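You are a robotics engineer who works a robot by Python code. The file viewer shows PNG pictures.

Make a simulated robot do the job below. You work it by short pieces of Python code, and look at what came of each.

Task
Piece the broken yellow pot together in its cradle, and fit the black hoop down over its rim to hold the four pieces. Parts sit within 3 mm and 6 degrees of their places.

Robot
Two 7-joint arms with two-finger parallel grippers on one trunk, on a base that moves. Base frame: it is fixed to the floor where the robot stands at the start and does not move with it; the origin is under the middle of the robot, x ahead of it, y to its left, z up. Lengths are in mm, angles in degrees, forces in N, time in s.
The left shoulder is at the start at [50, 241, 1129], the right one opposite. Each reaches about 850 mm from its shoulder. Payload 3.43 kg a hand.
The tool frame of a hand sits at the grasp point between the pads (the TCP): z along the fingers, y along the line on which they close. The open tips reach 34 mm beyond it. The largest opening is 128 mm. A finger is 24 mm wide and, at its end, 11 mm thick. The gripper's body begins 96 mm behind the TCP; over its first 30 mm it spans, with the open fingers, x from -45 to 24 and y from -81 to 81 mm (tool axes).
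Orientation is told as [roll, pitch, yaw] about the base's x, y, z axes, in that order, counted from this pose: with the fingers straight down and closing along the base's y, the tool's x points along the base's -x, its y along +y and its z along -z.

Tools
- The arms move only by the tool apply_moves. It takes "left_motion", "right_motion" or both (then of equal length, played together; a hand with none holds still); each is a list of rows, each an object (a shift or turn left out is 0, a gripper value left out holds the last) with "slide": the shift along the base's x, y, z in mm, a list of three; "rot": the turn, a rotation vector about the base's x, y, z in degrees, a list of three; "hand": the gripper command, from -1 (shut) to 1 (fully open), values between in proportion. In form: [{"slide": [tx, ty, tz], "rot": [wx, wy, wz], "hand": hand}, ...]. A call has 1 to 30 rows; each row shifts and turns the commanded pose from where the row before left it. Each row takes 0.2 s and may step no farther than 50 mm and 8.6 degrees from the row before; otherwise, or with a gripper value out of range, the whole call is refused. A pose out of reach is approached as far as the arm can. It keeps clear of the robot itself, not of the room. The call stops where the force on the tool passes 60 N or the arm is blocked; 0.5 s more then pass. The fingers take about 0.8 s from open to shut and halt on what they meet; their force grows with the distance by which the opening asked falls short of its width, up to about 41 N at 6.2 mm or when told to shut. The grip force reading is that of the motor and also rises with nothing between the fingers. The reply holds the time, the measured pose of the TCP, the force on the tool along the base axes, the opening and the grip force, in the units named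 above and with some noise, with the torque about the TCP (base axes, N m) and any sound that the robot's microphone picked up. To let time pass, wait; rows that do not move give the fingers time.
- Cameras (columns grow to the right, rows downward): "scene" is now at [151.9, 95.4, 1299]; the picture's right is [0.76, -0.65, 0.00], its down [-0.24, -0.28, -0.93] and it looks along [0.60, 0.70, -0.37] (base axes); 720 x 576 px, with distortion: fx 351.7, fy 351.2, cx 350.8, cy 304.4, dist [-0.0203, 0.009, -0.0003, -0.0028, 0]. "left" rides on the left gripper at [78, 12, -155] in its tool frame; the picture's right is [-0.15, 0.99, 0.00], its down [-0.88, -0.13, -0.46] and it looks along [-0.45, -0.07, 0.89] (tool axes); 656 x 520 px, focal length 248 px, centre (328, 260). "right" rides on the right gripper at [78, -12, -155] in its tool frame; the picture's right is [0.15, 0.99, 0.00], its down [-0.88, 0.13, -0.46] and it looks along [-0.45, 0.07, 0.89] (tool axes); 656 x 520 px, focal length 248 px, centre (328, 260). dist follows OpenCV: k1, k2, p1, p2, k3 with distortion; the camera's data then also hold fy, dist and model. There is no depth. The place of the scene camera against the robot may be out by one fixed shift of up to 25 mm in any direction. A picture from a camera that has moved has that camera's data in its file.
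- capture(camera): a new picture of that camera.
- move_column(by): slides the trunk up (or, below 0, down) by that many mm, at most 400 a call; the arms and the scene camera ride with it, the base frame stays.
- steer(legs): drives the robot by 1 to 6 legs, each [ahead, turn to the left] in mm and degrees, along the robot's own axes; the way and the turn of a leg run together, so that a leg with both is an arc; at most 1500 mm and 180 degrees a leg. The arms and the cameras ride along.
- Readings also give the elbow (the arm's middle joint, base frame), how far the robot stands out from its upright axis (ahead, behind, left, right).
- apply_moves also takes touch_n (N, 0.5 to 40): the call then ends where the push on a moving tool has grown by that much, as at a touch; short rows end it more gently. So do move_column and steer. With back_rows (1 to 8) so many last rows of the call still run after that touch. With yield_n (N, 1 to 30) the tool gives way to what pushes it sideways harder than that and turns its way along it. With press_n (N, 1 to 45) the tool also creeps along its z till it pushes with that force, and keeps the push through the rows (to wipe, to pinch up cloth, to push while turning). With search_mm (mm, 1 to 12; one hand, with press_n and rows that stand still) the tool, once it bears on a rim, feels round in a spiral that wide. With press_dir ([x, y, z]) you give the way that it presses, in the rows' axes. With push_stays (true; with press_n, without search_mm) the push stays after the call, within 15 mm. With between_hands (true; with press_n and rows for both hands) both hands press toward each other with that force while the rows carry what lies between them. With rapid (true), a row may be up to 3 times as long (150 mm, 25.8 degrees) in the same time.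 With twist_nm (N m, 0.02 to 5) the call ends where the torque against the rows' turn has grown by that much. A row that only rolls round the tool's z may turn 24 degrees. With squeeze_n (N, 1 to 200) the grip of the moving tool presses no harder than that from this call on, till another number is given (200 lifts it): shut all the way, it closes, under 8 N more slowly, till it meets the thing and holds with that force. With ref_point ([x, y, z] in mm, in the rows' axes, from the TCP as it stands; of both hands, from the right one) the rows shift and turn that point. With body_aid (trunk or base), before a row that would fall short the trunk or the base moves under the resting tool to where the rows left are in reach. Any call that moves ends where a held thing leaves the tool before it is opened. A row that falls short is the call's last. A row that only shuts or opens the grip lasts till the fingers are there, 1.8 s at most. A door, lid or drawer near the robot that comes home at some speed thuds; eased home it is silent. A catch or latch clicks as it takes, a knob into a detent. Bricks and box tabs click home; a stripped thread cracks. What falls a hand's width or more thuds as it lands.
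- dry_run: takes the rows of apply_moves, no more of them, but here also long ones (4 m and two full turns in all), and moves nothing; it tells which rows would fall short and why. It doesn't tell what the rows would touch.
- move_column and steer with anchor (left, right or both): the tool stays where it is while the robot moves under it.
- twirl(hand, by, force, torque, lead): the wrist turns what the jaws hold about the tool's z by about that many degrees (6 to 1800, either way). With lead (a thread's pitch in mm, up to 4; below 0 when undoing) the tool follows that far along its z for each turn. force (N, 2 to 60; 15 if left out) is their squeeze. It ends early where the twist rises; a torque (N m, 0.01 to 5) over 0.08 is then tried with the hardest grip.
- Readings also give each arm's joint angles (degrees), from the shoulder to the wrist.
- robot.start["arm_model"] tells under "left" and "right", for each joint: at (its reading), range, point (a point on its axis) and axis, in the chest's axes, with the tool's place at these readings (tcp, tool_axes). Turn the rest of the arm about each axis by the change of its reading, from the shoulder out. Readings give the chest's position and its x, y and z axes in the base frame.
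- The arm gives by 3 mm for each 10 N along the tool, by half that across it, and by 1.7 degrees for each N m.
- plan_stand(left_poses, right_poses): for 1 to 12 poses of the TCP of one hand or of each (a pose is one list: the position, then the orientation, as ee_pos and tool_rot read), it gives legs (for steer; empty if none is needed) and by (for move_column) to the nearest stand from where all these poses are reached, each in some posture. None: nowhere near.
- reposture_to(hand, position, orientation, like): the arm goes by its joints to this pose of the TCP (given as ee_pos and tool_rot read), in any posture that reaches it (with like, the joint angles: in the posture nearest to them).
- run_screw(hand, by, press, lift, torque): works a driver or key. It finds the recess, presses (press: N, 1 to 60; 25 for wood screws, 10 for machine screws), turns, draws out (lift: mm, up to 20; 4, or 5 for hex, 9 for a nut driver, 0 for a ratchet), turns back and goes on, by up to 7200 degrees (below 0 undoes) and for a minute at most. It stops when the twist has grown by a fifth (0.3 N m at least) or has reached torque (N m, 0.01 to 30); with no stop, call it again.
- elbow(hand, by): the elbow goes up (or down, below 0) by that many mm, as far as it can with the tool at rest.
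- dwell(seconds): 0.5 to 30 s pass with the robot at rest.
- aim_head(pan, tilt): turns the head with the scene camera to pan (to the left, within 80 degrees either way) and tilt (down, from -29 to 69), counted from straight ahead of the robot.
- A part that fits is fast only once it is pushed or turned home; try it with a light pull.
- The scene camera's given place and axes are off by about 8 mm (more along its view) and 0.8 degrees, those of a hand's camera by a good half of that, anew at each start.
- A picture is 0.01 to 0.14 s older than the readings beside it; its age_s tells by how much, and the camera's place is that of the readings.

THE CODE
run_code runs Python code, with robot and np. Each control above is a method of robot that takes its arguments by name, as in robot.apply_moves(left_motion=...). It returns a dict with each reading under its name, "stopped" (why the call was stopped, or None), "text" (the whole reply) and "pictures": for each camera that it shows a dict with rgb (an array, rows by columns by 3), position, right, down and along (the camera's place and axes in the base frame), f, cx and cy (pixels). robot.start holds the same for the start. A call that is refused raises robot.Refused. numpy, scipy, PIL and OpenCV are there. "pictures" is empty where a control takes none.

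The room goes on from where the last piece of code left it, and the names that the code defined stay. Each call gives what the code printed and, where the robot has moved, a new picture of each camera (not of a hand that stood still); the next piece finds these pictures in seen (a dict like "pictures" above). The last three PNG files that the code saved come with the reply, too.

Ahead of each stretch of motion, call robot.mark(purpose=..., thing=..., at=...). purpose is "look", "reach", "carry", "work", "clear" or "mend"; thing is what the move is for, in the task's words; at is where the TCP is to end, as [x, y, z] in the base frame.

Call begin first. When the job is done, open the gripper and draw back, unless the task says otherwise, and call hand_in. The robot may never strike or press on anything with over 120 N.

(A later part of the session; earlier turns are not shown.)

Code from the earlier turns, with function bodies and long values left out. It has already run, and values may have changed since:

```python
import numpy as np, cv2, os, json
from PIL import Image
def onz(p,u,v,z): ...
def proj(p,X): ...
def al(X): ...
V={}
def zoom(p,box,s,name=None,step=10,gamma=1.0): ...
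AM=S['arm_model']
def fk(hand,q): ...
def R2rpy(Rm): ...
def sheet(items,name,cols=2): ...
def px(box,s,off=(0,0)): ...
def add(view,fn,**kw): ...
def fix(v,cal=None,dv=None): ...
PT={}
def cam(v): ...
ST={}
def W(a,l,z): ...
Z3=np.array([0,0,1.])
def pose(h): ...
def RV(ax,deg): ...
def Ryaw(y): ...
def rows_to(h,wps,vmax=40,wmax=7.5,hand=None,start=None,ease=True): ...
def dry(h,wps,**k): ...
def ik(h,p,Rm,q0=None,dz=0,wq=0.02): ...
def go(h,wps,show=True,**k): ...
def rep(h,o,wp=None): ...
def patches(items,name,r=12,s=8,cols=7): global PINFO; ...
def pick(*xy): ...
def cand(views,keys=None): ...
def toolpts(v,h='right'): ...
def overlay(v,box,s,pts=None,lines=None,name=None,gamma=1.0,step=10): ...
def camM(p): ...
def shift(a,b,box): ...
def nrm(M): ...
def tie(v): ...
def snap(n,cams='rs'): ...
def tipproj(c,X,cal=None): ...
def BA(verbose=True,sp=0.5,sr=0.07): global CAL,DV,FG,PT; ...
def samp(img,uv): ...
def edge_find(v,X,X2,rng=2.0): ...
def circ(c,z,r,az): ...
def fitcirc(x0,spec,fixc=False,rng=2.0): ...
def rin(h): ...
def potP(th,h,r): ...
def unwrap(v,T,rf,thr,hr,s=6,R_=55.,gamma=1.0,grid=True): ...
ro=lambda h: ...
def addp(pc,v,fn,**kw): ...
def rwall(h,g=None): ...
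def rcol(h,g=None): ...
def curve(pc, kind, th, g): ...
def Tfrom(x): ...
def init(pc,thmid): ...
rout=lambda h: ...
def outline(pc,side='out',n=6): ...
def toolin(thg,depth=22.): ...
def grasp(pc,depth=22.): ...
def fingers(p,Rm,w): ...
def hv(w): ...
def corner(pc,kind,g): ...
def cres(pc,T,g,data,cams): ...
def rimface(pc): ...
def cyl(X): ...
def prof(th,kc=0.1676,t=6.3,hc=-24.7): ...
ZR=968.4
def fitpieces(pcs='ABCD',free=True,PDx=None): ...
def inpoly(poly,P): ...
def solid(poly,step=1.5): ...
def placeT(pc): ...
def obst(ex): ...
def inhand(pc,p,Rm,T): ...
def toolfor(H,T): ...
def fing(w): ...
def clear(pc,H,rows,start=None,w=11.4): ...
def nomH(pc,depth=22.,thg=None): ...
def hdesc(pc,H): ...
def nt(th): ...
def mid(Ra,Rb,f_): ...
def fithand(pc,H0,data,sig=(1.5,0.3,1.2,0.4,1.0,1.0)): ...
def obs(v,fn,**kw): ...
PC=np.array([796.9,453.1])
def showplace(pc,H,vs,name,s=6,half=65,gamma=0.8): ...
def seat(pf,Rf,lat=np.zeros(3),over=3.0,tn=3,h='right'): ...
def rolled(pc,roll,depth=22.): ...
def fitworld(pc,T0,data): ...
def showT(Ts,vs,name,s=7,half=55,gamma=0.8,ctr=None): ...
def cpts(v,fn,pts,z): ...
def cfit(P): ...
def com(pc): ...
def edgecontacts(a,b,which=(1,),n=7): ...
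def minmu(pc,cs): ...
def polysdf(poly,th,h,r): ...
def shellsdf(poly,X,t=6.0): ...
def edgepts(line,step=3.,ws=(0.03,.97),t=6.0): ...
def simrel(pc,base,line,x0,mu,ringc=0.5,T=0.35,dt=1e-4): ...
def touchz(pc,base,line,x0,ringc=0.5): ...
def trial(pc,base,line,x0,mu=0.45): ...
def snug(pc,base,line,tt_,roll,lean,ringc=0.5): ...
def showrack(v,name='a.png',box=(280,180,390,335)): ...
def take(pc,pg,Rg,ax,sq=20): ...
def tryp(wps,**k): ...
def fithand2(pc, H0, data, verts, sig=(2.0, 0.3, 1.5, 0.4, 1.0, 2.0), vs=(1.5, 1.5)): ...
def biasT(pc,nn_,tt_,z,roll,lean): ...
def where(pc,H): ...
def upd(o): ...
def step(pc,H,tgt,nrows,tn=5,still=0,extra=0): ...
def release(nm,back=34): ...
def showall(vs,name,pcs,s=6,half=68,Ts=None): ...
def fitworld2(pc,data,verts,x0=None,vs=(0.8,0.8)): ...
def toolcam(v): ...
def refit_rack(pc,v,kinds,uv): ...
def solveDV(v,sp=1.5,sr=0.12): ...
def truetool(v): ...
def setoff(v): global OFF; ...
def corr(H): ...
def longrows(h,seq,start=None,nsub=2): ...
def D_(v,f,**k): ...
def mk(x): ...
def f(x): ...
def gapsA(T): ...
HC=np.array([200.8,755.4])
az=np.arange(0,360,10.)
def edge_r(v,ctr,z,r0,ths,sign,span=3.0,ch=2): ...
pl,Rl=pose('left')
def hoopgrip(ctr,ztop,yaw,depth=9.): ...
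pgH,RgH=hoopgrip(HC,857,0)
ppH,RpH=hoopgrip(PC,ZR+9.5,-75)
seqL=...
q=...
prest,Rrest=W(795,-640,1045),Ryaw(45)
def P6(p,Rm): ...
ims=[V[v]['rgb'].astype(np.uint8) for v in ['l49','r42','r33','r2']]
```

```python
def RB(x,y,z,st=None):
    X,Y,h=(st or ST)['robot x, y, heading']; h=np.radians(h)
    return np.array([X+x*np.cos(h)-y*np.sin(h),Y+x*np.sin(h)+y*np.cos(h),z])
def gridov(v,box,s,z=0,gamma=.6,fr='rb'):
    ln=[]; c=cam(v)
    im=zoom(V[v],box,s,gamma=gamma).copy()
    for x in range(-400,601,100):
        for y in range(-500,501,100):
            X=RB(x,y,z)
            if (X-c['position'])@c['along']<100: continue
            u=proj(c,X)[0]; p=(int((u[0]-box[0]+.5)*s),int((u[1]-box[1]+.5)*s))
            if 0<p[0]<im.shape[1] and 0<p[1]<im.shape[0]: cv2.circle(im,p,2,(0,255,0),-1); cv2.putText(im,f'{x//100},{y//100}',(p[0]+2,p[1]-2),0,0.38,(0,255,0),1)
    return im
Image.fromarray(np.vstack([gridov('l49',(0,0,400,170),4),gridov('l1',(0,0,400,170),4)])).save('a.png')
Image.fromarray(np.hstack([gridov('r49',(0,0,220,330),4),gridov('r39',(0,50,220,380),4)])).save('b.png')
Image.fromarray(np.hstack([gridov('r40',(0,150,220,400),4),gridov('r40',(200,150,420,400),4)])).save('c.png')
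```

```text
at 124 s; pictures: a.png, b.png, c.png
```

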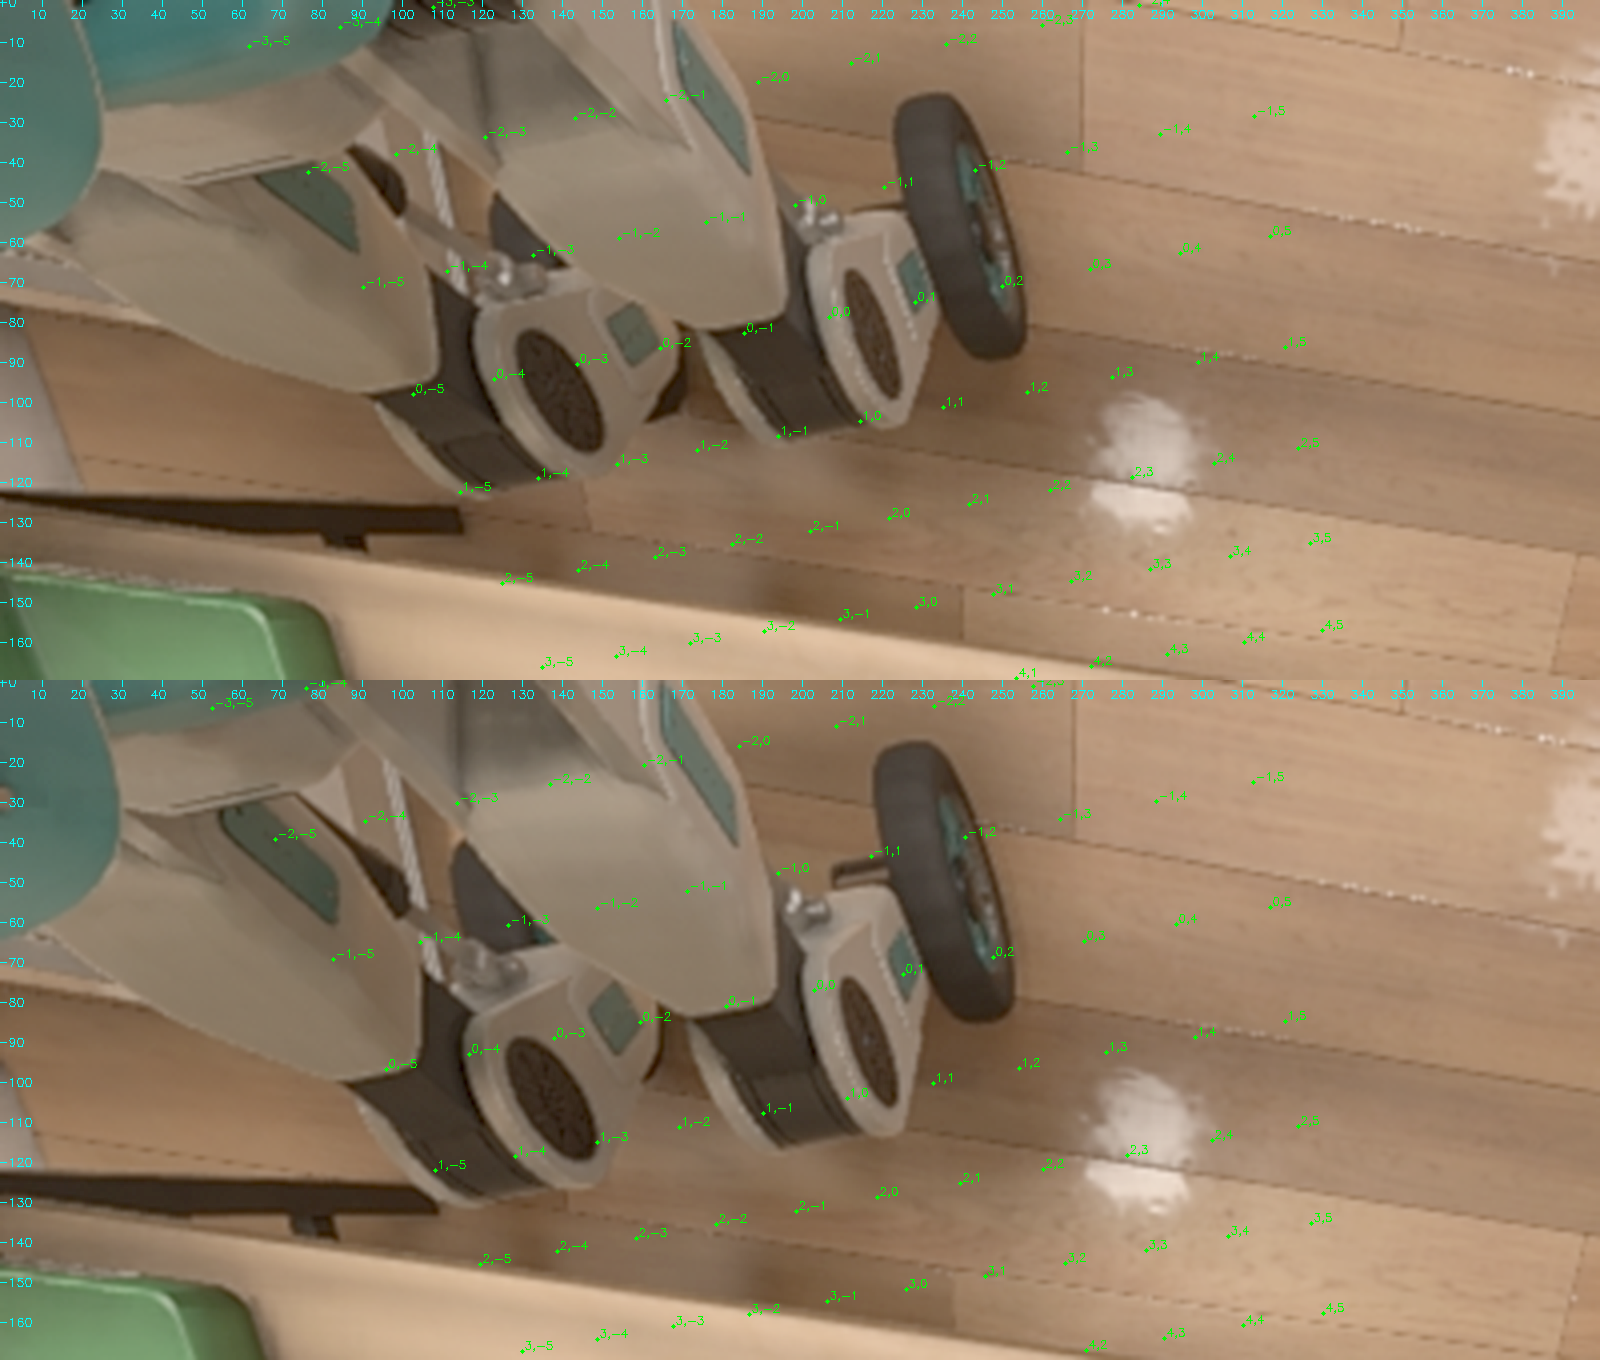

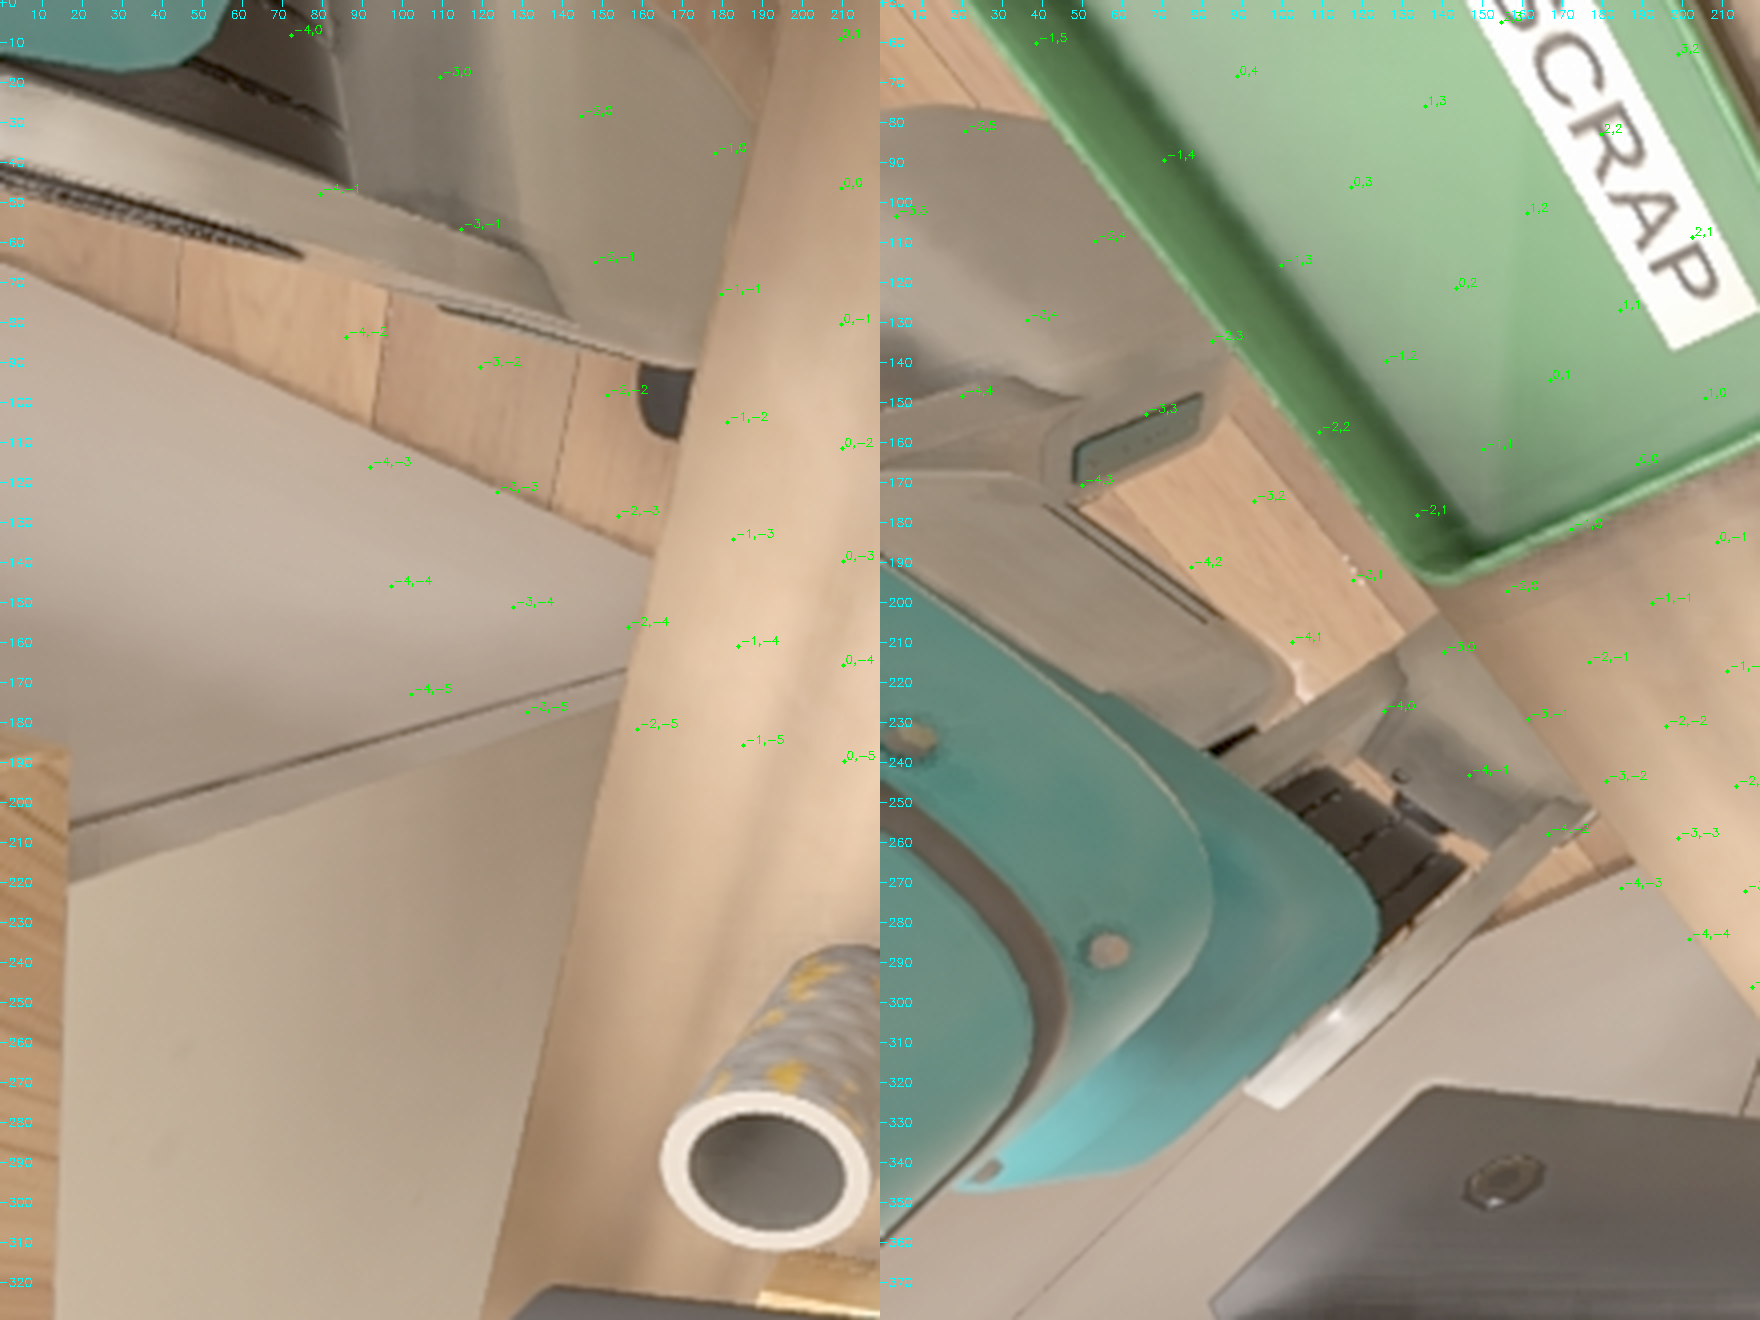

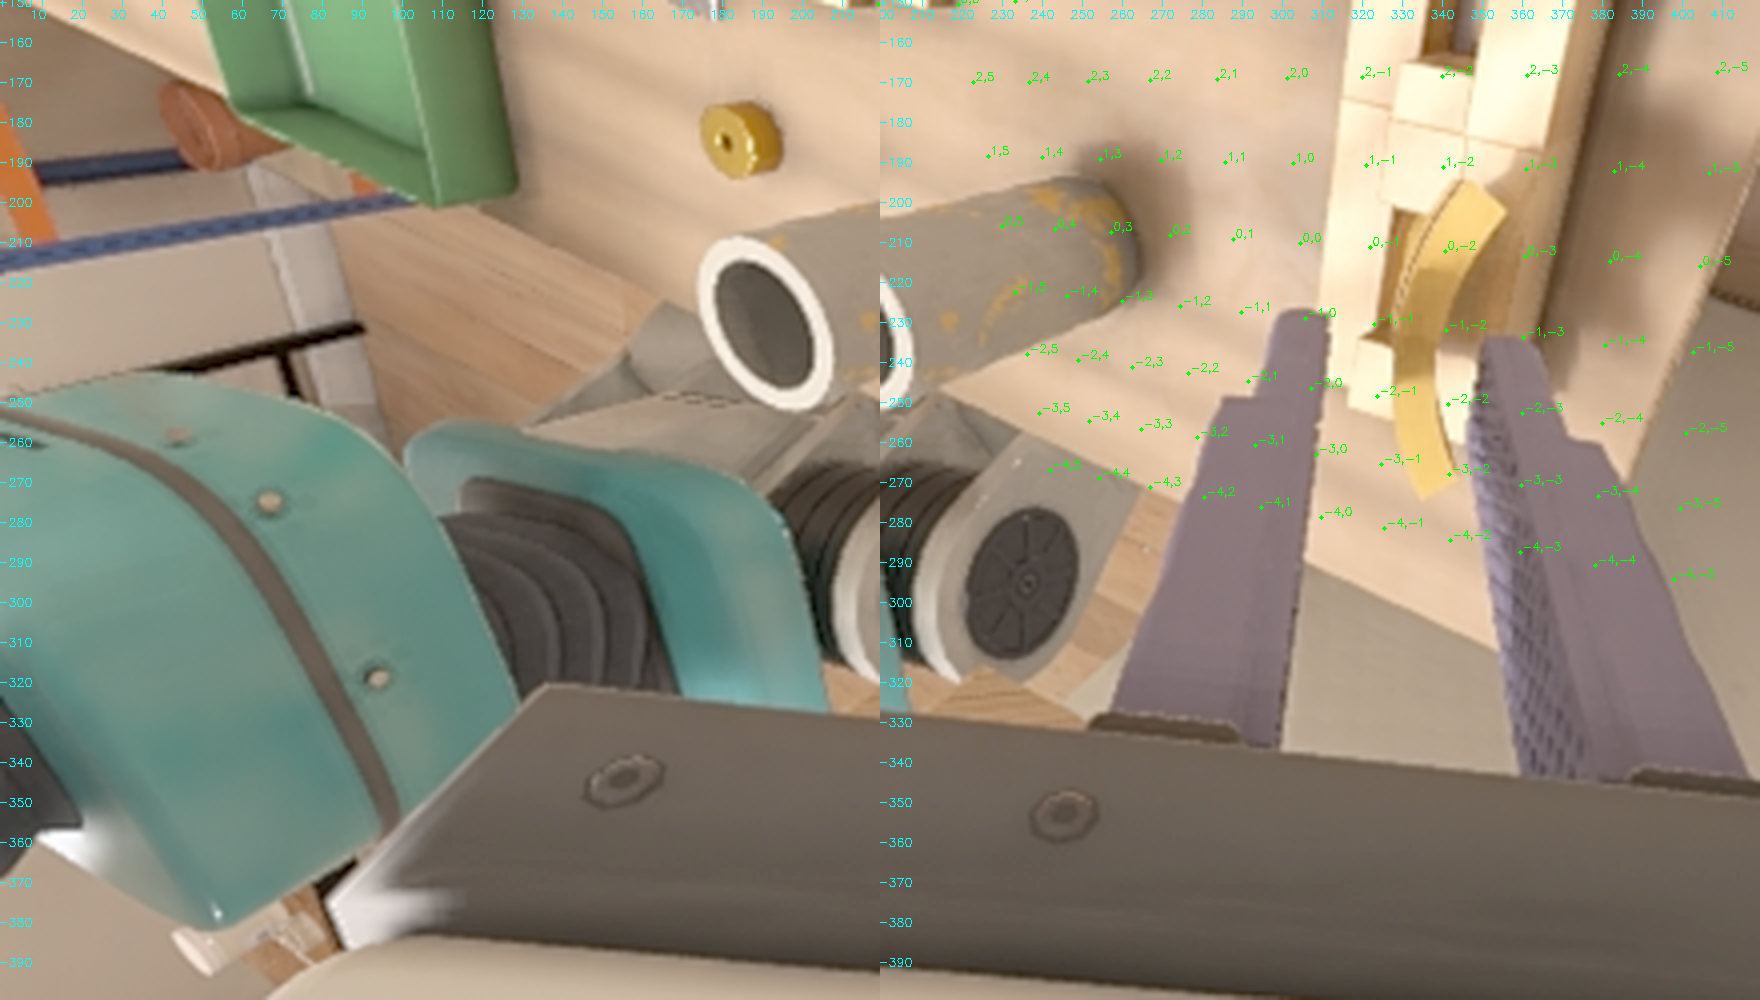

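```python
def with_turn(dh,fwd=0):
    X,Y,h=ST['robot x, y, heading']; c=np.array([X,Y,0]); Rz=RV(Z3,dh)
    return {'chest position':list(c+Rz@(np.array(ST['chest position'])-c)+fwd*np.array([np.cos(np.radians(h)),np.sin(np.radians(h)),0])),'chest axes':(Rz@np.array(ST['chest axes']).T).T.tolist()}
keep={k:ST[k] for k in('chest position','chest axes')}
for dh in(-28,-33,-38):
    ST.update(keep); ST.update(with_turn(dh)); print('turn',dh)
    q=np.array(ST['left_joint angles'])
    for P,Q in seqL:
        r=ik('left',P,Q,q); q=r[0]; print('  ',np.round(al(P)),round(P[2]),np.round(R2rpy(Q)),r[:2],np.round(al(r[2])),r[2][2])
ST.update(keep)
c=cam('r42')
for uv in [(497,22),(600,43),(622,60),(560,190),(522,262)]: print('floor',uv,np.round(al(onz(c,*uv,0))))
print('elbow',np.round(al(np.array(ST['right_elbow']))),ST['right_elbow'])
ims=[V[v]['rgb'].astype(np.uint8) for v in ['r0','r1','r18','r4']]
Image.fromarray(np.vstack([np.hstack(ims[:2]),np.hstack(ims[2:])])).save('a.png')
```

```text
turn -28
   [691. 202.] 1002 [ 0.  0. 12.] (array([ 35., 133., -51., 122., 117., -67., -38.]), 0.0) [411. 223.] 1346.0
   [691. 202.] 922 [0. 0. 0.] (array([ 32., 126., -61., 123., 106., -56., -44.]), 0.0) [441. 242.] 1321.0
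   [691. 202.] 882 [0. 0. 0.] (array([ 29., 121., -64., 122., 100., -51., -41.]), 0.0) [460. 251.] 1304.0
   [691. 202.] 1002 [0. 0. 0.] (array([ 37., 132., -52., 122., 116., -69., -49.]), 0.0) [409. 226.] 1339.0
   [690.  60.] 1090 [  0.   0. -22.] (array([ 27., 135., -15., 131., 132., -78., -48.]), 0.0) [430. 203.] 1376.0
   [ 715. -200.] 1090 [  0.   0. -55.] (array([-34., 147.,  59., 120., 133., -75., -32.]), 0.0) [651.  87.] 1392.0
   [ 763. -385.] 1048 [  0.   0. -75.] (array([-66., 147.,  82., 113., 109., -69., -42.]), 106.2) [739.  65.] 1281.0
   [ 763. -385.] 1003 [  0.   0. -75.] (array([-66., 147.,  76., 116., 107., -62., -41.]), 108.9) [740.  66.] 1279.0
turn -33
   [691. 202.] 1002 [ 0.  0. 12.] (array([ 41., 140., -61., 123., 117., -67., -41.]), 0.0) [412. 206.] 1349.0
   [691. 202.] 922 [0. 0. 0.] (array([ 40., 132., -72., 124., 106., -55., -47.]), 0.0) [442. 227.] 1325.0
   [691. 202.] 882 [0. 0. 0.] (array([ 38., 127., -77., 123., 100., -49., -44.]), 0.0) [463. 237.] 1311.0
   [691. 202.] 1002 [0. 0. 0.] (array([ 43., 139., -61., 123., 116., -68., -52.]), 0.0) [409. 211.] 1341.0
   [690.  60.] 1090 [  0.   0. -22.] (array([ 37., 140., -26., 134., 133., -79., -50.]), 0.0) [424. 193.] 1370.0
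   [ 715. -200.] 1090 [  0.   0. -55.] (array([-22., 147.,  46., 124., 139., -69., -36.]), 0.0) [637.  75.] 1417.0
   [ 763. -385.] 1048 [  0.   0. -75.] (array([-66., 147.,  82., 112., 110., -74., -38.]), 81.5) [766.  32.] 1281.0
   [ 763. -385.] 1003 [  0.   0. -75.] (array([-66., 147.,  75., 114., 107., -67., -38.]), 83.8) [766.  32.] 1279.0
turn -38
   [691. 202.] 1002 [ 0.  0. 12.] (array([ 48., 146., -69., 124., 116., -68., -44.]), 0.0) [410. 191.] 1344.0
   [691. 202.] 922 [0. 0. 0.] (array([ 48., 138., -82., 125., 105., -56., -50.]), 0.0) [438. 215.] 1320.0
   [691. 202.] 882 [0. 0. 0.] (array([ 47., 133., -87., 124.,  99., -50., -47.]), 0.0) [459. 225.] 1308.0
   [691. 202.] 1002 [0. 0. 0.] (array([ 50., 145., -69., 124., 115., -69., -55.]), 0.0) [407. 195.] 1337.0
   [690.  60.] 1090 [  0.   0. -22.] (array([ 45., 146., -34., 136., 133., -81., -53.]), 0.0) [417. 180.] 1362.0
   [ 715. -200.] 1090 [  0.   0. -55.] (array([-12., 147.,  36., 129., 143., -67., -38.]), 0.0) [628.  68.] 1431.0
   [ 763. -385.] 1048 [  0.   0. -75.] (array([-66., 147.,  82., 110., 110., -78., -35.]), 56.5) [789.  -5.] 1281.0
   [ 763. -385.] 1003 [  0.   0. -75.] (array([-66., 147.,  75., 113., 107., -71., -35.]), 58.6) [791.  -5.] 1279.0
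floor (497, 22) [1128. -728.]
floor (600, 43) [ 1115. -1004.]
floor (622, 60) [ 1088. -1073.]
floor (560, 190) [  745. -1141.]
floor (522, 262) [  471. -1184.]
elbow [ 614. -752.] [964.0, 113.6, 1218.1]
at 124 s; pictures: a.png
```

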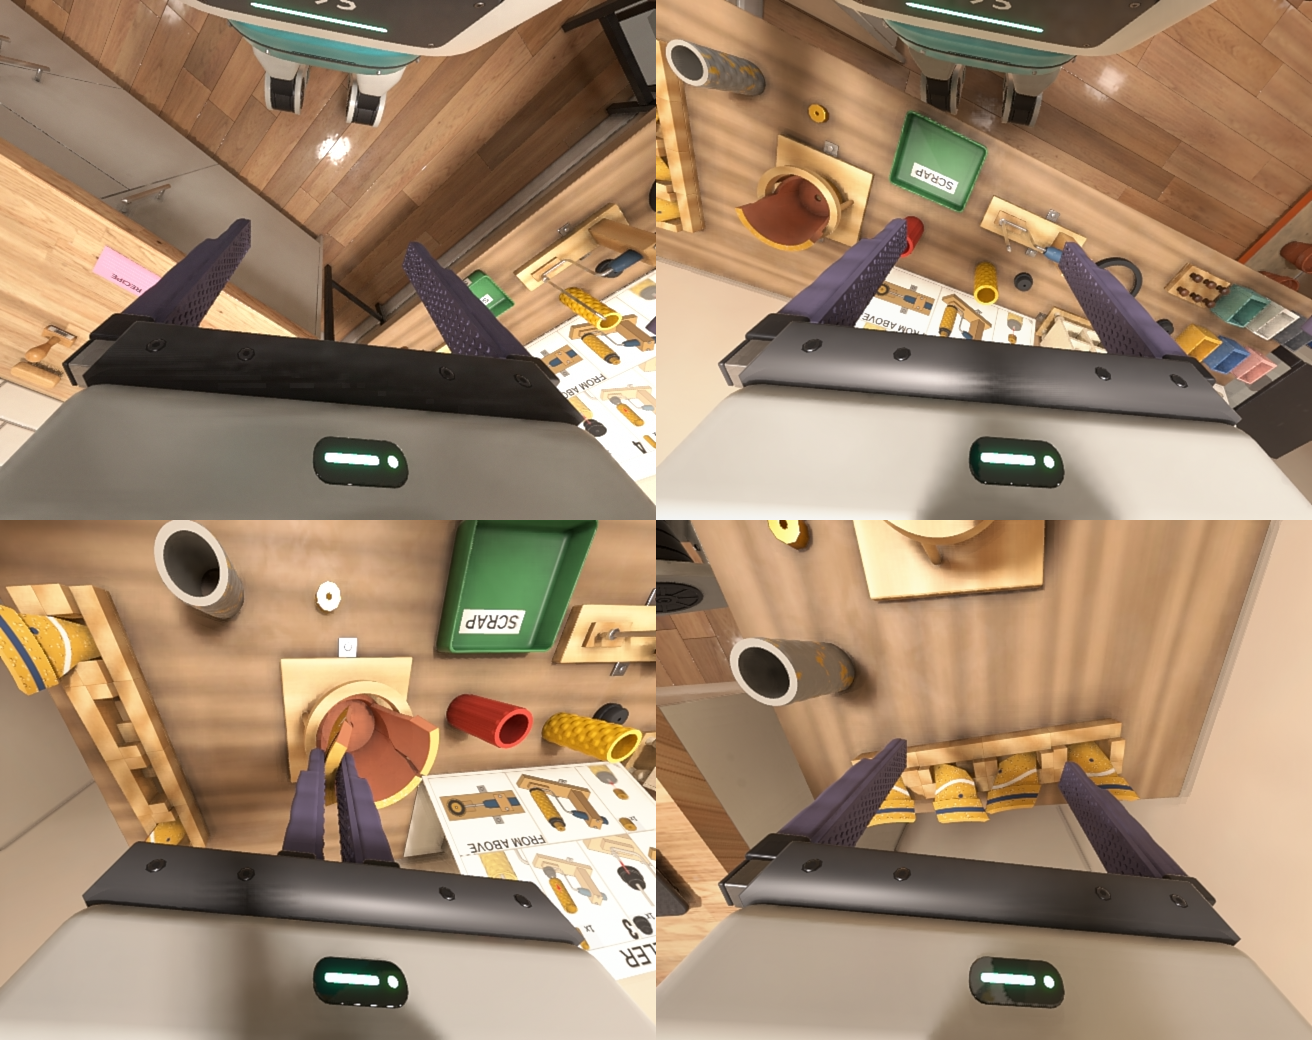

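```python
rng=np.random.default_rng(0)
def allik(h,P,Q,n=40):
    rg=np.array(AM[h]['range']); sol=[]
    for i in range(n):
        r=ik(h,P,Q,rng.uniform(rg[:,0],rg[:,1]),wq=0.002)
        if r[1]<0.5:
            m=np.minimum(r[0]-rg[:,0],rg[:,1]-r[0]).min(); sol.append((r[0],m,r[2]))
    return sol
for dh in(-30,-45):
    ST.update(keep); ST.update(with_turn(dh)); print('turn',dh)
    for nm,(P,Q) in [('pot',(ppH+[0,0,20],RpH)),('hoop',(pgH,RgH))]:
        sol=allik('left',P,Q); print(nm,len(sol))
        for q,m,e in sorted(sol,key=lambda s:s[0][0])[::max(1,len(sol)//12)]: print('   ',q,m,np.round(al(e)),e[2])
ST.update(keep)
print(AM['left'])
```

```text
turn -30
pot 10
    [  81.    3.  -64.   89. -100.  115.  143.] 0.0 [ 771. -111.] 1135.0
    [  81.    3.  -64.   89.   80. -115.  -37.] 0.0 [ 771. -111.] 1135.0
    [  81.    3.  -64.   89.   80. -115.  -37.] 0.0 [ 771. -111.] 1135.0
    [  81.    3.  -64.   89.   80. -115.  -37.] 0.0 [ 771. -111.] 1135.0
    [  81.    3.  -64.   89. -100.  115.  143.] 0.0 [ 771. -111.] 1135.0
    [  84.    4.  -67.   89.   83. -112.  -36.] 3.0 [ 773. -106.] 1148.0
    [ 98.   8. -84.  89.  98. -97. -36.] 18.0 [774. -88.] 1219.0
    [ 99.   8. -85.  89. -81.  96. 143.] 19.0 [774. -87.] 1225.0
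    [ 148.  -18. -147.   89.   -5.   55.  101.] 0.0 [ 609. -179.] 1413.0
    [ 148.  -17. -146.   89.   -7.   56.  103.] 1.0 [ 613. -175.] 1412.0
hoop 26
    [-66.  55.  66. 123.  77. -94. -43.] 0.0 [396. 257.] 1100.0
    [ -51.   51.   60.  123. -109.  104.  134.] 11.0 [401. 242.] 1052.0
    [ -37.   45.   56.  123.   63. -115.  -51.] 0.0 [415. 216.] 999.0
    [-15. 142. -55. 123. -24.  19.  97.] 5.0 [593. 145.] 1396.0
    [ 28. 124. -67. 123. 102. -47. -43.] 21.0 [470. 240.] 1318.0
    [  55.    1.   81.  123.  -63. -115. -159.] 0.0 [726. -72.] 999.0
    [ 63.   0.  86. 123. 111. 107.  18.] 8.0 [747. -82.] 1036.0
    [ 75.   0.  93. 123. 104.  96.  14.] 19.0 [767. -88.] 1093.0
    [ 88.   2. 100. 123.  97.  82.  12.] 21.0 [778. -83.] 1161.0
    [101.   5. 107. 123.  90.  69.  11.] 21.0 [777. -65.] 1226.0
    [ 101.  122. -107.  123.  -99.   86.  138.] 21.0 [398. 265.] 1140.0
    [115.  10. 114. 123.  82.  53.  12.] 21.0 [757. -31.] 1296.0
    [156.  33. 125. 123.   8.  17.  68.] 14.0 [626. 115.] 1398.0
turn -45
pot 14
    [ 80.  23. -63. 105. -93. 115. 156.] 0.0 [ 830. -121.] 1133.0
    [  80.   23.  -63.  105.   87. -115.  -24.] 0.0 [ 830. -121.] 1133.0
    [  80.   23.  -63.  105.   87. -115.  -24.] 0.0 [ 830. -121.] 1133.0
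    [ 83.  24. -66. 105. -91. 112. 156.] 3.0 [ 833. -114.] 1148.0
    [ 86.  25. -69. 105. -89. 109. 156.] 6.0 [ 834. -110.] 1159.0
    [  88.   26.  -72.  105.   93. -107.  -24.] 8.0 [ 834. -107.] 1170.0
    [101.  28. -87. 105. 101. -95. -26.] 20.0 [831. -94.] 1228.0
    [106.  28. -94. 105. 105. -90. -27.] 25.0 [826. -92.] 1252.0
    [110.  28. -98. 105. -72.  87. 152.] 20.0 [821. -91.] 1269.0
    [ 122.   25. -112.  105.  117.  -76.  -32.] 35.0 [798. -94.] 1322.0
    [ 127.   22. -119.  105.  121.  -72.  -35.] 28.0 [784. -98.] 1344.0
    [ 134.   18. -128.  105.  -50.   65.  140.] 19.0 [ 760. -108.] 1375.0
    [ 147.    5. -145.  105.  -28.   53.  123.] 2.0 [ 693. -146.] 1425.0
    [ 149.    3. -147.  105.  -24.   52.  120.] 0.0 [ 681. -153.] 1430.0
hoop 28
    [ -66.   28.   79.  124.   72. -102.  -56.] 0.0 [396. 188.] 1063.0
    [ -17.  141.  -85.  124. -140.  -21. -152.] 6.0 [688.  80.] 1393.0
    [ -15.  141.  -85.  124. -143.  -20. -149.] 6.0 [682.  83.] 1394.0
    [  -9.  141.  -86.  124. -158.  -18. -136.] 6.0 [662.  97.] 1398.0
    [ -8. 141. -86. 124.  17.  17.  48.] 6.0 [656.  99.] 1398.0
    [  -7.  141.  -86.  124. -164.  -17. -131.] 0.0 [655. 100.] 1399.0
    [ 52.  22.  98. 124. 117. 115.   9.] 0.0 [783. -58.] 999.0
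    [  55.   23.   98.  124.  -65. -112. -172.] 0.0 [790. -61.] 1012.0
    [  68.  144. -100.  124.  -87.   62.  129.] 3.0 [425. 211.] 1259.0
    [  79.  146. -101.  124.   88.  -71.  -51.] 1.0 [407. 213.] 1216.0
    [  82.  146. -101.  124.   87.  -74.  -51.] 1.0 [403. 213.] 1203.0
    [118.  33. 101. 124.  83.  55.  -1.] 20.0 [809. -16.] 1288.0
    [163.  39.  96. 124.  41.  21.  27.] 7.0 [690.  78.] 1392.0
    [170.  39.  94. 124.  24.  18.  42.] 0.0 [665.  94.] 1397.0
{'at': [-1.59, 124.8, 16.82, 83.05, 124.26, -106.17, 3.87], 'range': [[-66.0, 170.0], [-23.0, 147.0], [-147.0, 147.0], [2.0, 144.0], [-164.0, 164.0], [-115.0, 115.0], [-172.0, 172.0]], 'point': [[50.0, 176.7, 0.0], [50.0, 241.1, 0.0], [51.5, 317.5, 53.1], [74.2, 492.4, 181.1], [164.1, 502.9, 218.6], [359.6, 489.7, 275.5], [359.6, 489.7, 220.5]], 'axis': [[0.0, -1.0, 0.0], [0.9996, 0.0, -0.0277], [-0.0158, -0.8211, -0.5705], [0.2676, 0.5463, -0.7937], [-0.9582, 0.0646, -0.2785], [-0.0673, -0.9977, -0.0001], [-0.0001, -0.0001, 1.0]], 'slides': [False, False, False, False, False, False, False], 'tcp': [359.6, 489.7, 39.5], 'tool_axes': [[-1.0, -0.0003, -0.0001], [-0.0003, 1.0, 0.0001], [0.0001, 0.0001, -1.0]]}
at 124 s; pictures: none, as the robot has not moved
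```

```python
ppress=np.r_[PC,ZR+4+34]
r=robot.plan_stand(left_poses=[P6(ppH+[0,0,45],RpH),P6(ppH,RpH),P6(ppress,RpH)]); print(r['text'])
for dh in (-30,-33):
    ST.update(keep); ST.update(with_turn(dh)); print('turn',dh)
    q=np.array([98,115,-100,120,85,-85,-42.])
    for P,Q in seqL+[(ppress,RpH)]:
        r=ik('left',P,Q,q); q=r[0]; print('  ',np.round(al(P)),round(P[2]),np.round(R2rpy(Q)),r[:2],np.round(al(r[2])),r[2][2])
ST.update(keep)
X,Y,h=ST['robot x, y, heading']; c0=np.array([X,Y,0])
def turned(P,d): return c0+RV(Z3,d)@(np.array(P)-c0)
ds=np.arange(0,-34,-3)
e=np.array([turned(ST['right_elbow'],d) for d in ds]); e[:,2]=850
t=np.array([turned(ST['right_ee_pos'],d) for d in ds]); print([np.round(al(x)) for x in t]); t[:,2]=850
Image.fromarray(np.hstack([overlay('r0',(0,100,330,420),2.6,lines=[e,(t,(255,0,255))]),overlay('r32',(326,100,656,420),2.6,lines=[e,(t,(255,0,255))])])).save('a.png')
print(np.round(proj(cam('r0'),e)))
Image.fromarray(np.hstack([V[v]['rgb'].astype(np.uint8) for v in ['r6','r19']])).save('b.png')
```

```text
legs: [[0.0, -30.0]]
by: 0.0
turn -30
   [691. 202.] 1002 [ 0.  0. 12.] (array([ 100.,  119.,  -82.,  122.,   95., -106.,  -28.]), 0.0) [410. 270.] 1154.0
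   [691. 202.] 922 [0. 0. 0.] (array([ 97., 122., -97., 124.,  86., -91., -41.]), 0.0) [397. 266.] 1154.0
   [691. 202.] 882 [0. 0. 0.] (array([  96.,  121., -105.,  123.,   82.,  -84.,  -41.]), 0.0) [399. 266.] 1154.0
   [691. 202.] 1002 [0. 0. 0.] (array([ 100.,  119.,  -83.,  122.,   94., -106.,  -40.]), 0.0) [411. 269.] 1152.0
   [690.  60.] 1090 [  0.   0. -22.] (array([  82.,   98.,  -46.,  133.,  117., -115.,  -24.]), 0.0) [524. 271.] 1191.0
   [ 715. -200.] 1090 [  0.   0. -55.] (array([  94.,   37.,  -63.,  122.,  110., -113.,   -9.]), 0.0) [763.  70.] 1202.0
   [ 763. -385.] 1048 [  0.   0. -75.] (array([  94.,    6.,  -75.,   87.,   94., -105.,  -36.]), 0.0) [775. -97.] 1203.0
   [ 763. -385.] 1003 [  0.   0. -75.] (array([  90.,    7.,  -78.,   90.,   90., -102.,  -36.]), 0.0) [777. -92.] 1179.0
   [ 810. -429.] 1006 [  0.   0. -75.] (array([  92.,   -1.,  -79.,   70.,   88., -101.,  -47.]), 0.0) [ 765. -136.] 1187.0
turn -33
   [691. 202.] 1002 [ 0.  0. 12.] (array([  98.,  125.,  -81.,  123.,   95., -106.,  -30.]), 0.0) [408. 260.] 1154.0
   [691. 202.] 922 [0. 0. 0.] (array([ 97., 128., -96., 124.,  86., -92., -43.]), 0.0) [395. 256.] 1151.0
   [691. 202.] 882 [0. 0. 0.] (array([  97.,  127., -104.,  123.,   82.,  -85.,  -43.]), 0.0) [397. 257.] 1149.0
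   [691. 202.] 1002 [0. 0. 0.] (array([  99.,  125.,  -81.,  123.,   95., -106.,  -42.]), 0.0) [409. 261.] 1152.0
   [690.  60.] 1090 [  0.   0. -22.] (array([  86.,  103.,  -49.,  134.,  118., -115.,  -25.]), 0.0) [520. 267.] 1191.0
   [ 715. -200.] 1090 [  0.   0. -55.] (array([  96.,   41.,  -64.,  124.,  112., -111.,   -7.]), 0.0) [771.  72.] 1209.0
   [ 763. -385.] 1048 [  0.   0. -75.] (array([  95.,   10.,  -76.,   91.,   95., -105.,  -34.]), 0.0) [787. -96.] 1207.0
   [ 763. -385.] 1003 [  0.   0. -75.] (array([  91.,   11.,  -79.,   93.,   91., -101.,  -33.]), 0.0) [790. -92.] 1181.0
   [ 810. -429.] 1006 [  0.   0. -75.] (array([  92.,    3.,  -80.,   74.,   89., -100.,  -45.]), 0.0) [ 779. -134.] 1189.0
[array([ 746., -454.]), array([ 736., -474.]), array([ 724., -493.]), array([ 711., -512.]), array([ 697., -530.]), array([ 683., -547.]), array([ 667., -563.]), array([ 651., -579.]), array([ 634., -593.]), array([ 616., -607.]), array([ 597., -620.]), array([ 578., -632.])]
[[323. 396.]
 [314. 395.]
 [306. 393.]
 [297. 391.]
 [288. 388.]
 [279. 386.]
 [271. 383.]
 [262. 379.]
 [254. 375.]
 [245. 371.]
 [237. 367.]
 [229. 362.]]
at 124 s; pictures: scene, a.png, b.png
```

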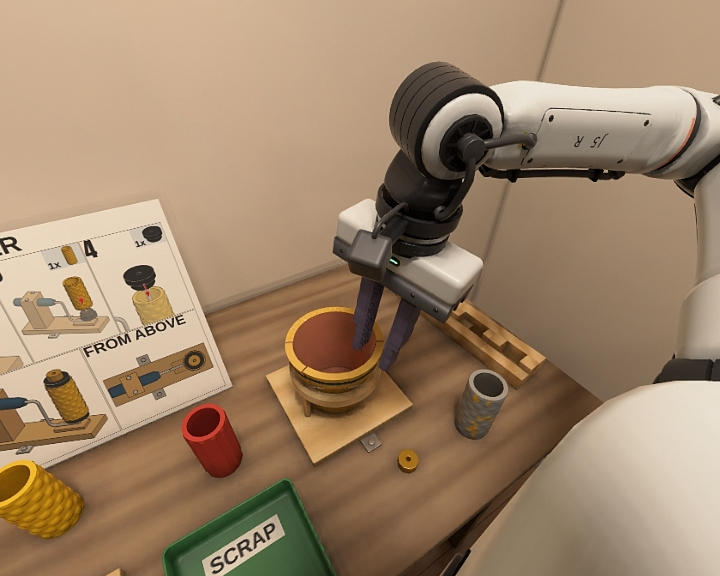

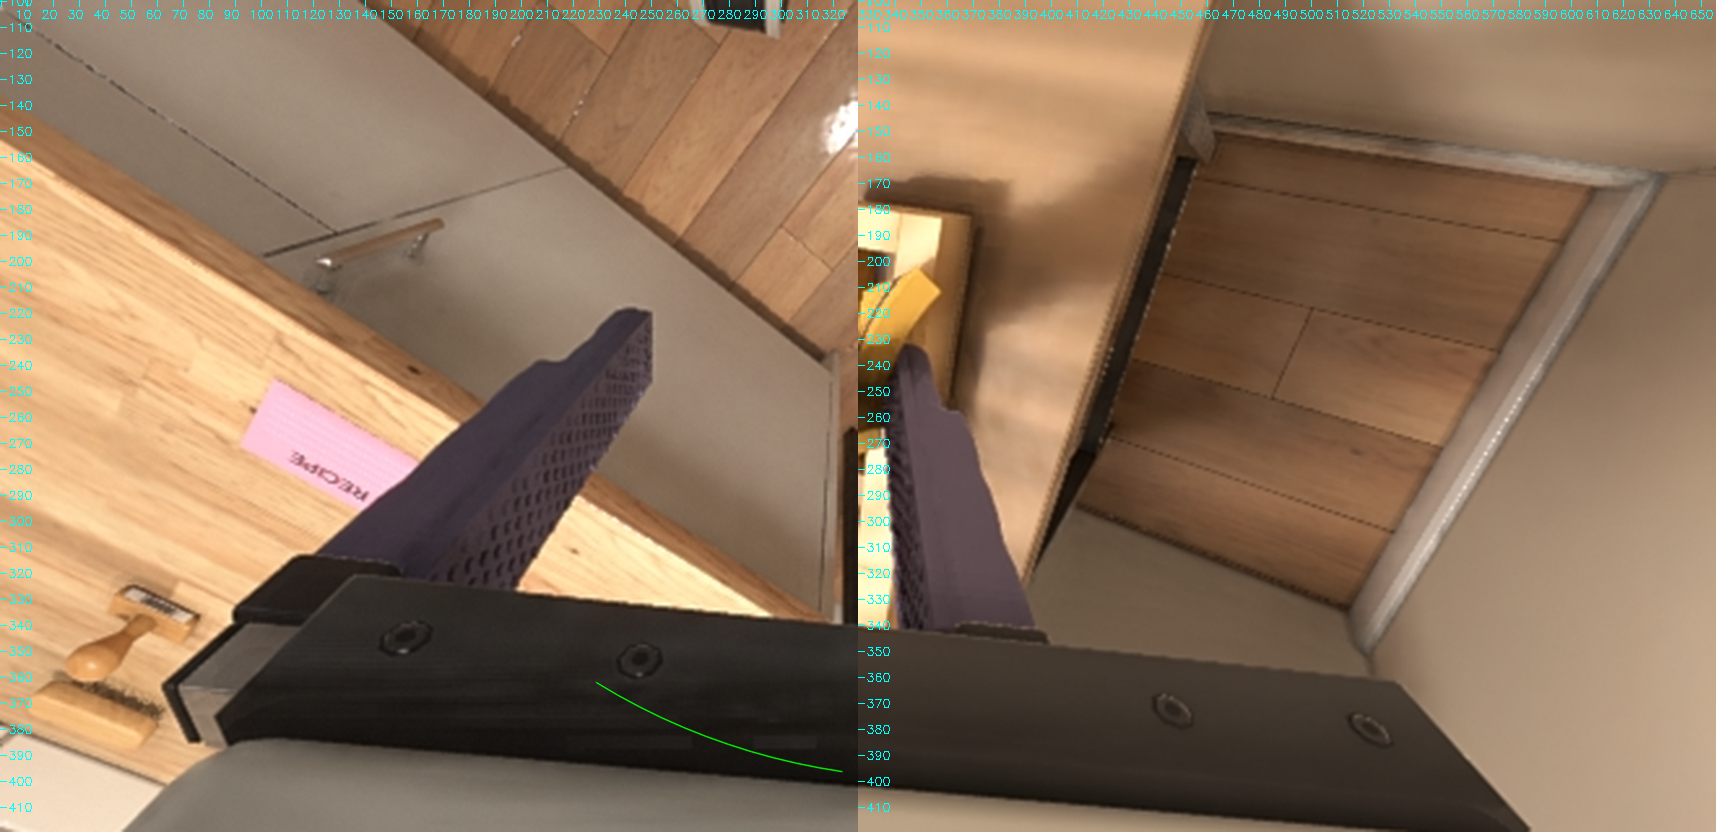

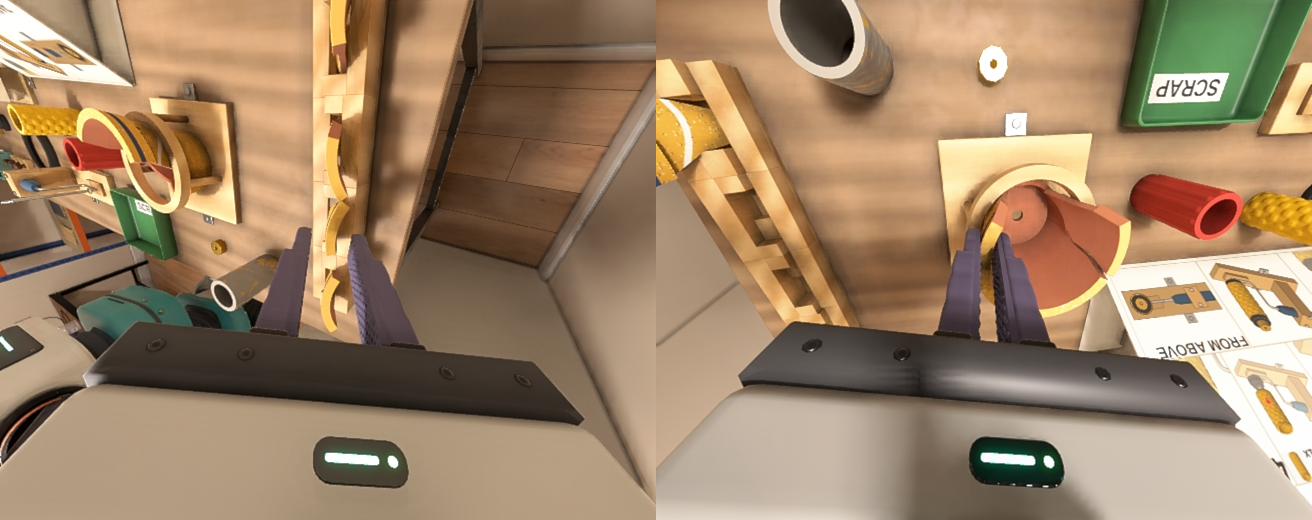

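```python
ST.update(keep); ST.update(with_turn(-31))
C=np.array(ST['chest axes']).T; cc0=np.array(ST['chest position']); q0=np.array(ST['left_joint angles'])
for zz,yw in ((1000,12),(960,5)):
    q1=ik('left',np.r_[pgH[:2],zz],Ryaw(yw),np.array([92,119,-82,122,95,-100,-28.]))[0]; print(q1)
    for f_ in np.linspace(0,1,9):
        pp,RR,J=fk('left',q0+(q1-q0)*f_); P=cc0+C@pp; e=cc0+C@J[3]; print('  ',np.round(al(P)),round(P[2]),np.round(R2rpy(C@RR)),np.round(al(e)),round(e[2]))
ST.update(keep)
# obstacles near the hoop
c=cam('s0'); cl=cam('l49')
Image.fromarray(np.vstack([zoom(V['s0'],(80,290,440,470),4),zoom(V['l49'],(0,170,360,350),4)])).save('a.png')
print({k:(np.round(al(PT[k])).tolist(),round(PT[k][2])) for k in PT})
```

```text
[  93.  122.  -79.  123.   96. -102.  -29.]
   [840. 122.] 1207 [-0. -0. 42.] [565. 202.] 1352
   [814. 162.] 1201 [ 4.  0. 42.] [531. 214.] 1349
   [786. 196.] 1186 [ 6.  1. 41.] [499. 226.] 1338
   [758. 223.] 1165 [ 7.  2. 39.] [470. 237.] 1321
   [734. 240.] 1136 [ 6.  3. 36.] [446. 247.] 1298
   [713. 246.] 1103 [ 5.  3. 32.] [426. 255.] 1270
   [699. 242.] 1067 [ 3.  3. 27.] [412. 261.] 1238
   [692. 226.] 1031 [ 1.  2. 20.] [405. 264.] 1204
   [692. 201.] 999 [ 0. -0. 12.] [405. 266.] 1170
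[ 92. 123. -87. 124.  92. -95. -37.]
   [840. 122.] 1207 [-0. -0. 42.] [565. 202.] 1352
   [816. 166.] 1196 [ 4.  1. 41.] [532. 214.] 1349
   [789. 204.] 1177 [ 7.  2. 40.] [500. 226.] 1339
   [761. 233.] 1151 [ 8.  3. 37.] [470. 236.] 1322
   [736. 252.] 1117 [ 7.  4. 34.] [445. 246.] 1299
   [714. 259.] 1077 [ 6.  5. 29.] [424. 254.] 1271
   [699. 252.] 1036 [ 3.  5. 22.] [409. 260.] 1239
   [691. 232.] 995 [ 1.  3. 14.] [401. 263.] 1205
   [690. 200.] 958 [-1.  0.  4.] [400. 265.] 1170
{'rimLo': ([842.0, -371.0], 968), 'rimLi': ([837.0, -380.0], 968), 'rimRo': ([828.0, -491.0], 969), 'rimRi': ([825.0, -482.0], 969), 'bFL': ([726.0, -344.0], 852), 'bFR': ([726.0, -513.0], 852), 'brass': ([664.0, -454.0], 854), 'screw': ([713.0, -428.0], 845), 'drain': ([810.0, -429.0], 862), 'dotD': ([949.0, -687.0], 887), 'grey': ([659.0, -571.0], 940), 'dotC': ([843.0, -695.0], 884), 'dotB': ([797.0, -711.0], 909), 'dotA': ([698.0, -716.0], 902), 'rFR': ([667.0, -113.0], 854), 'rFL': ([667.0, 110.0], 854), 'rBR': ([736.0, -113.0], 854), 'rscrew': ([654.0, 21.0], 844), 'cs1': ([682.0, 63.0], 964), 'cs2': ([720.0, 63.0], 965), 'caph': ([824.0, 41.0], 864), 'lTL': ([699.0, -188.0], 843), 'lTR': ([699.0, -279.0], 843), 'lBR': ([672.0, -279.0], 843), 'lBL': ([672.0, -188.0], 844), 'bBL': ([895.0, -344.0], 853), 'bBR': ([895.0, -513.0], 852), 'kFF': ([684.0, -694.0], 880), 'kFN': ([663.0, -696.0], 879), 'kBN': ([665.0, -736.0], 880), 'railF': ([987.0, -651.0], 868), 'sideF': ([988.0, -667.0], 880)}
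at 124 s; pictures: a.png
```

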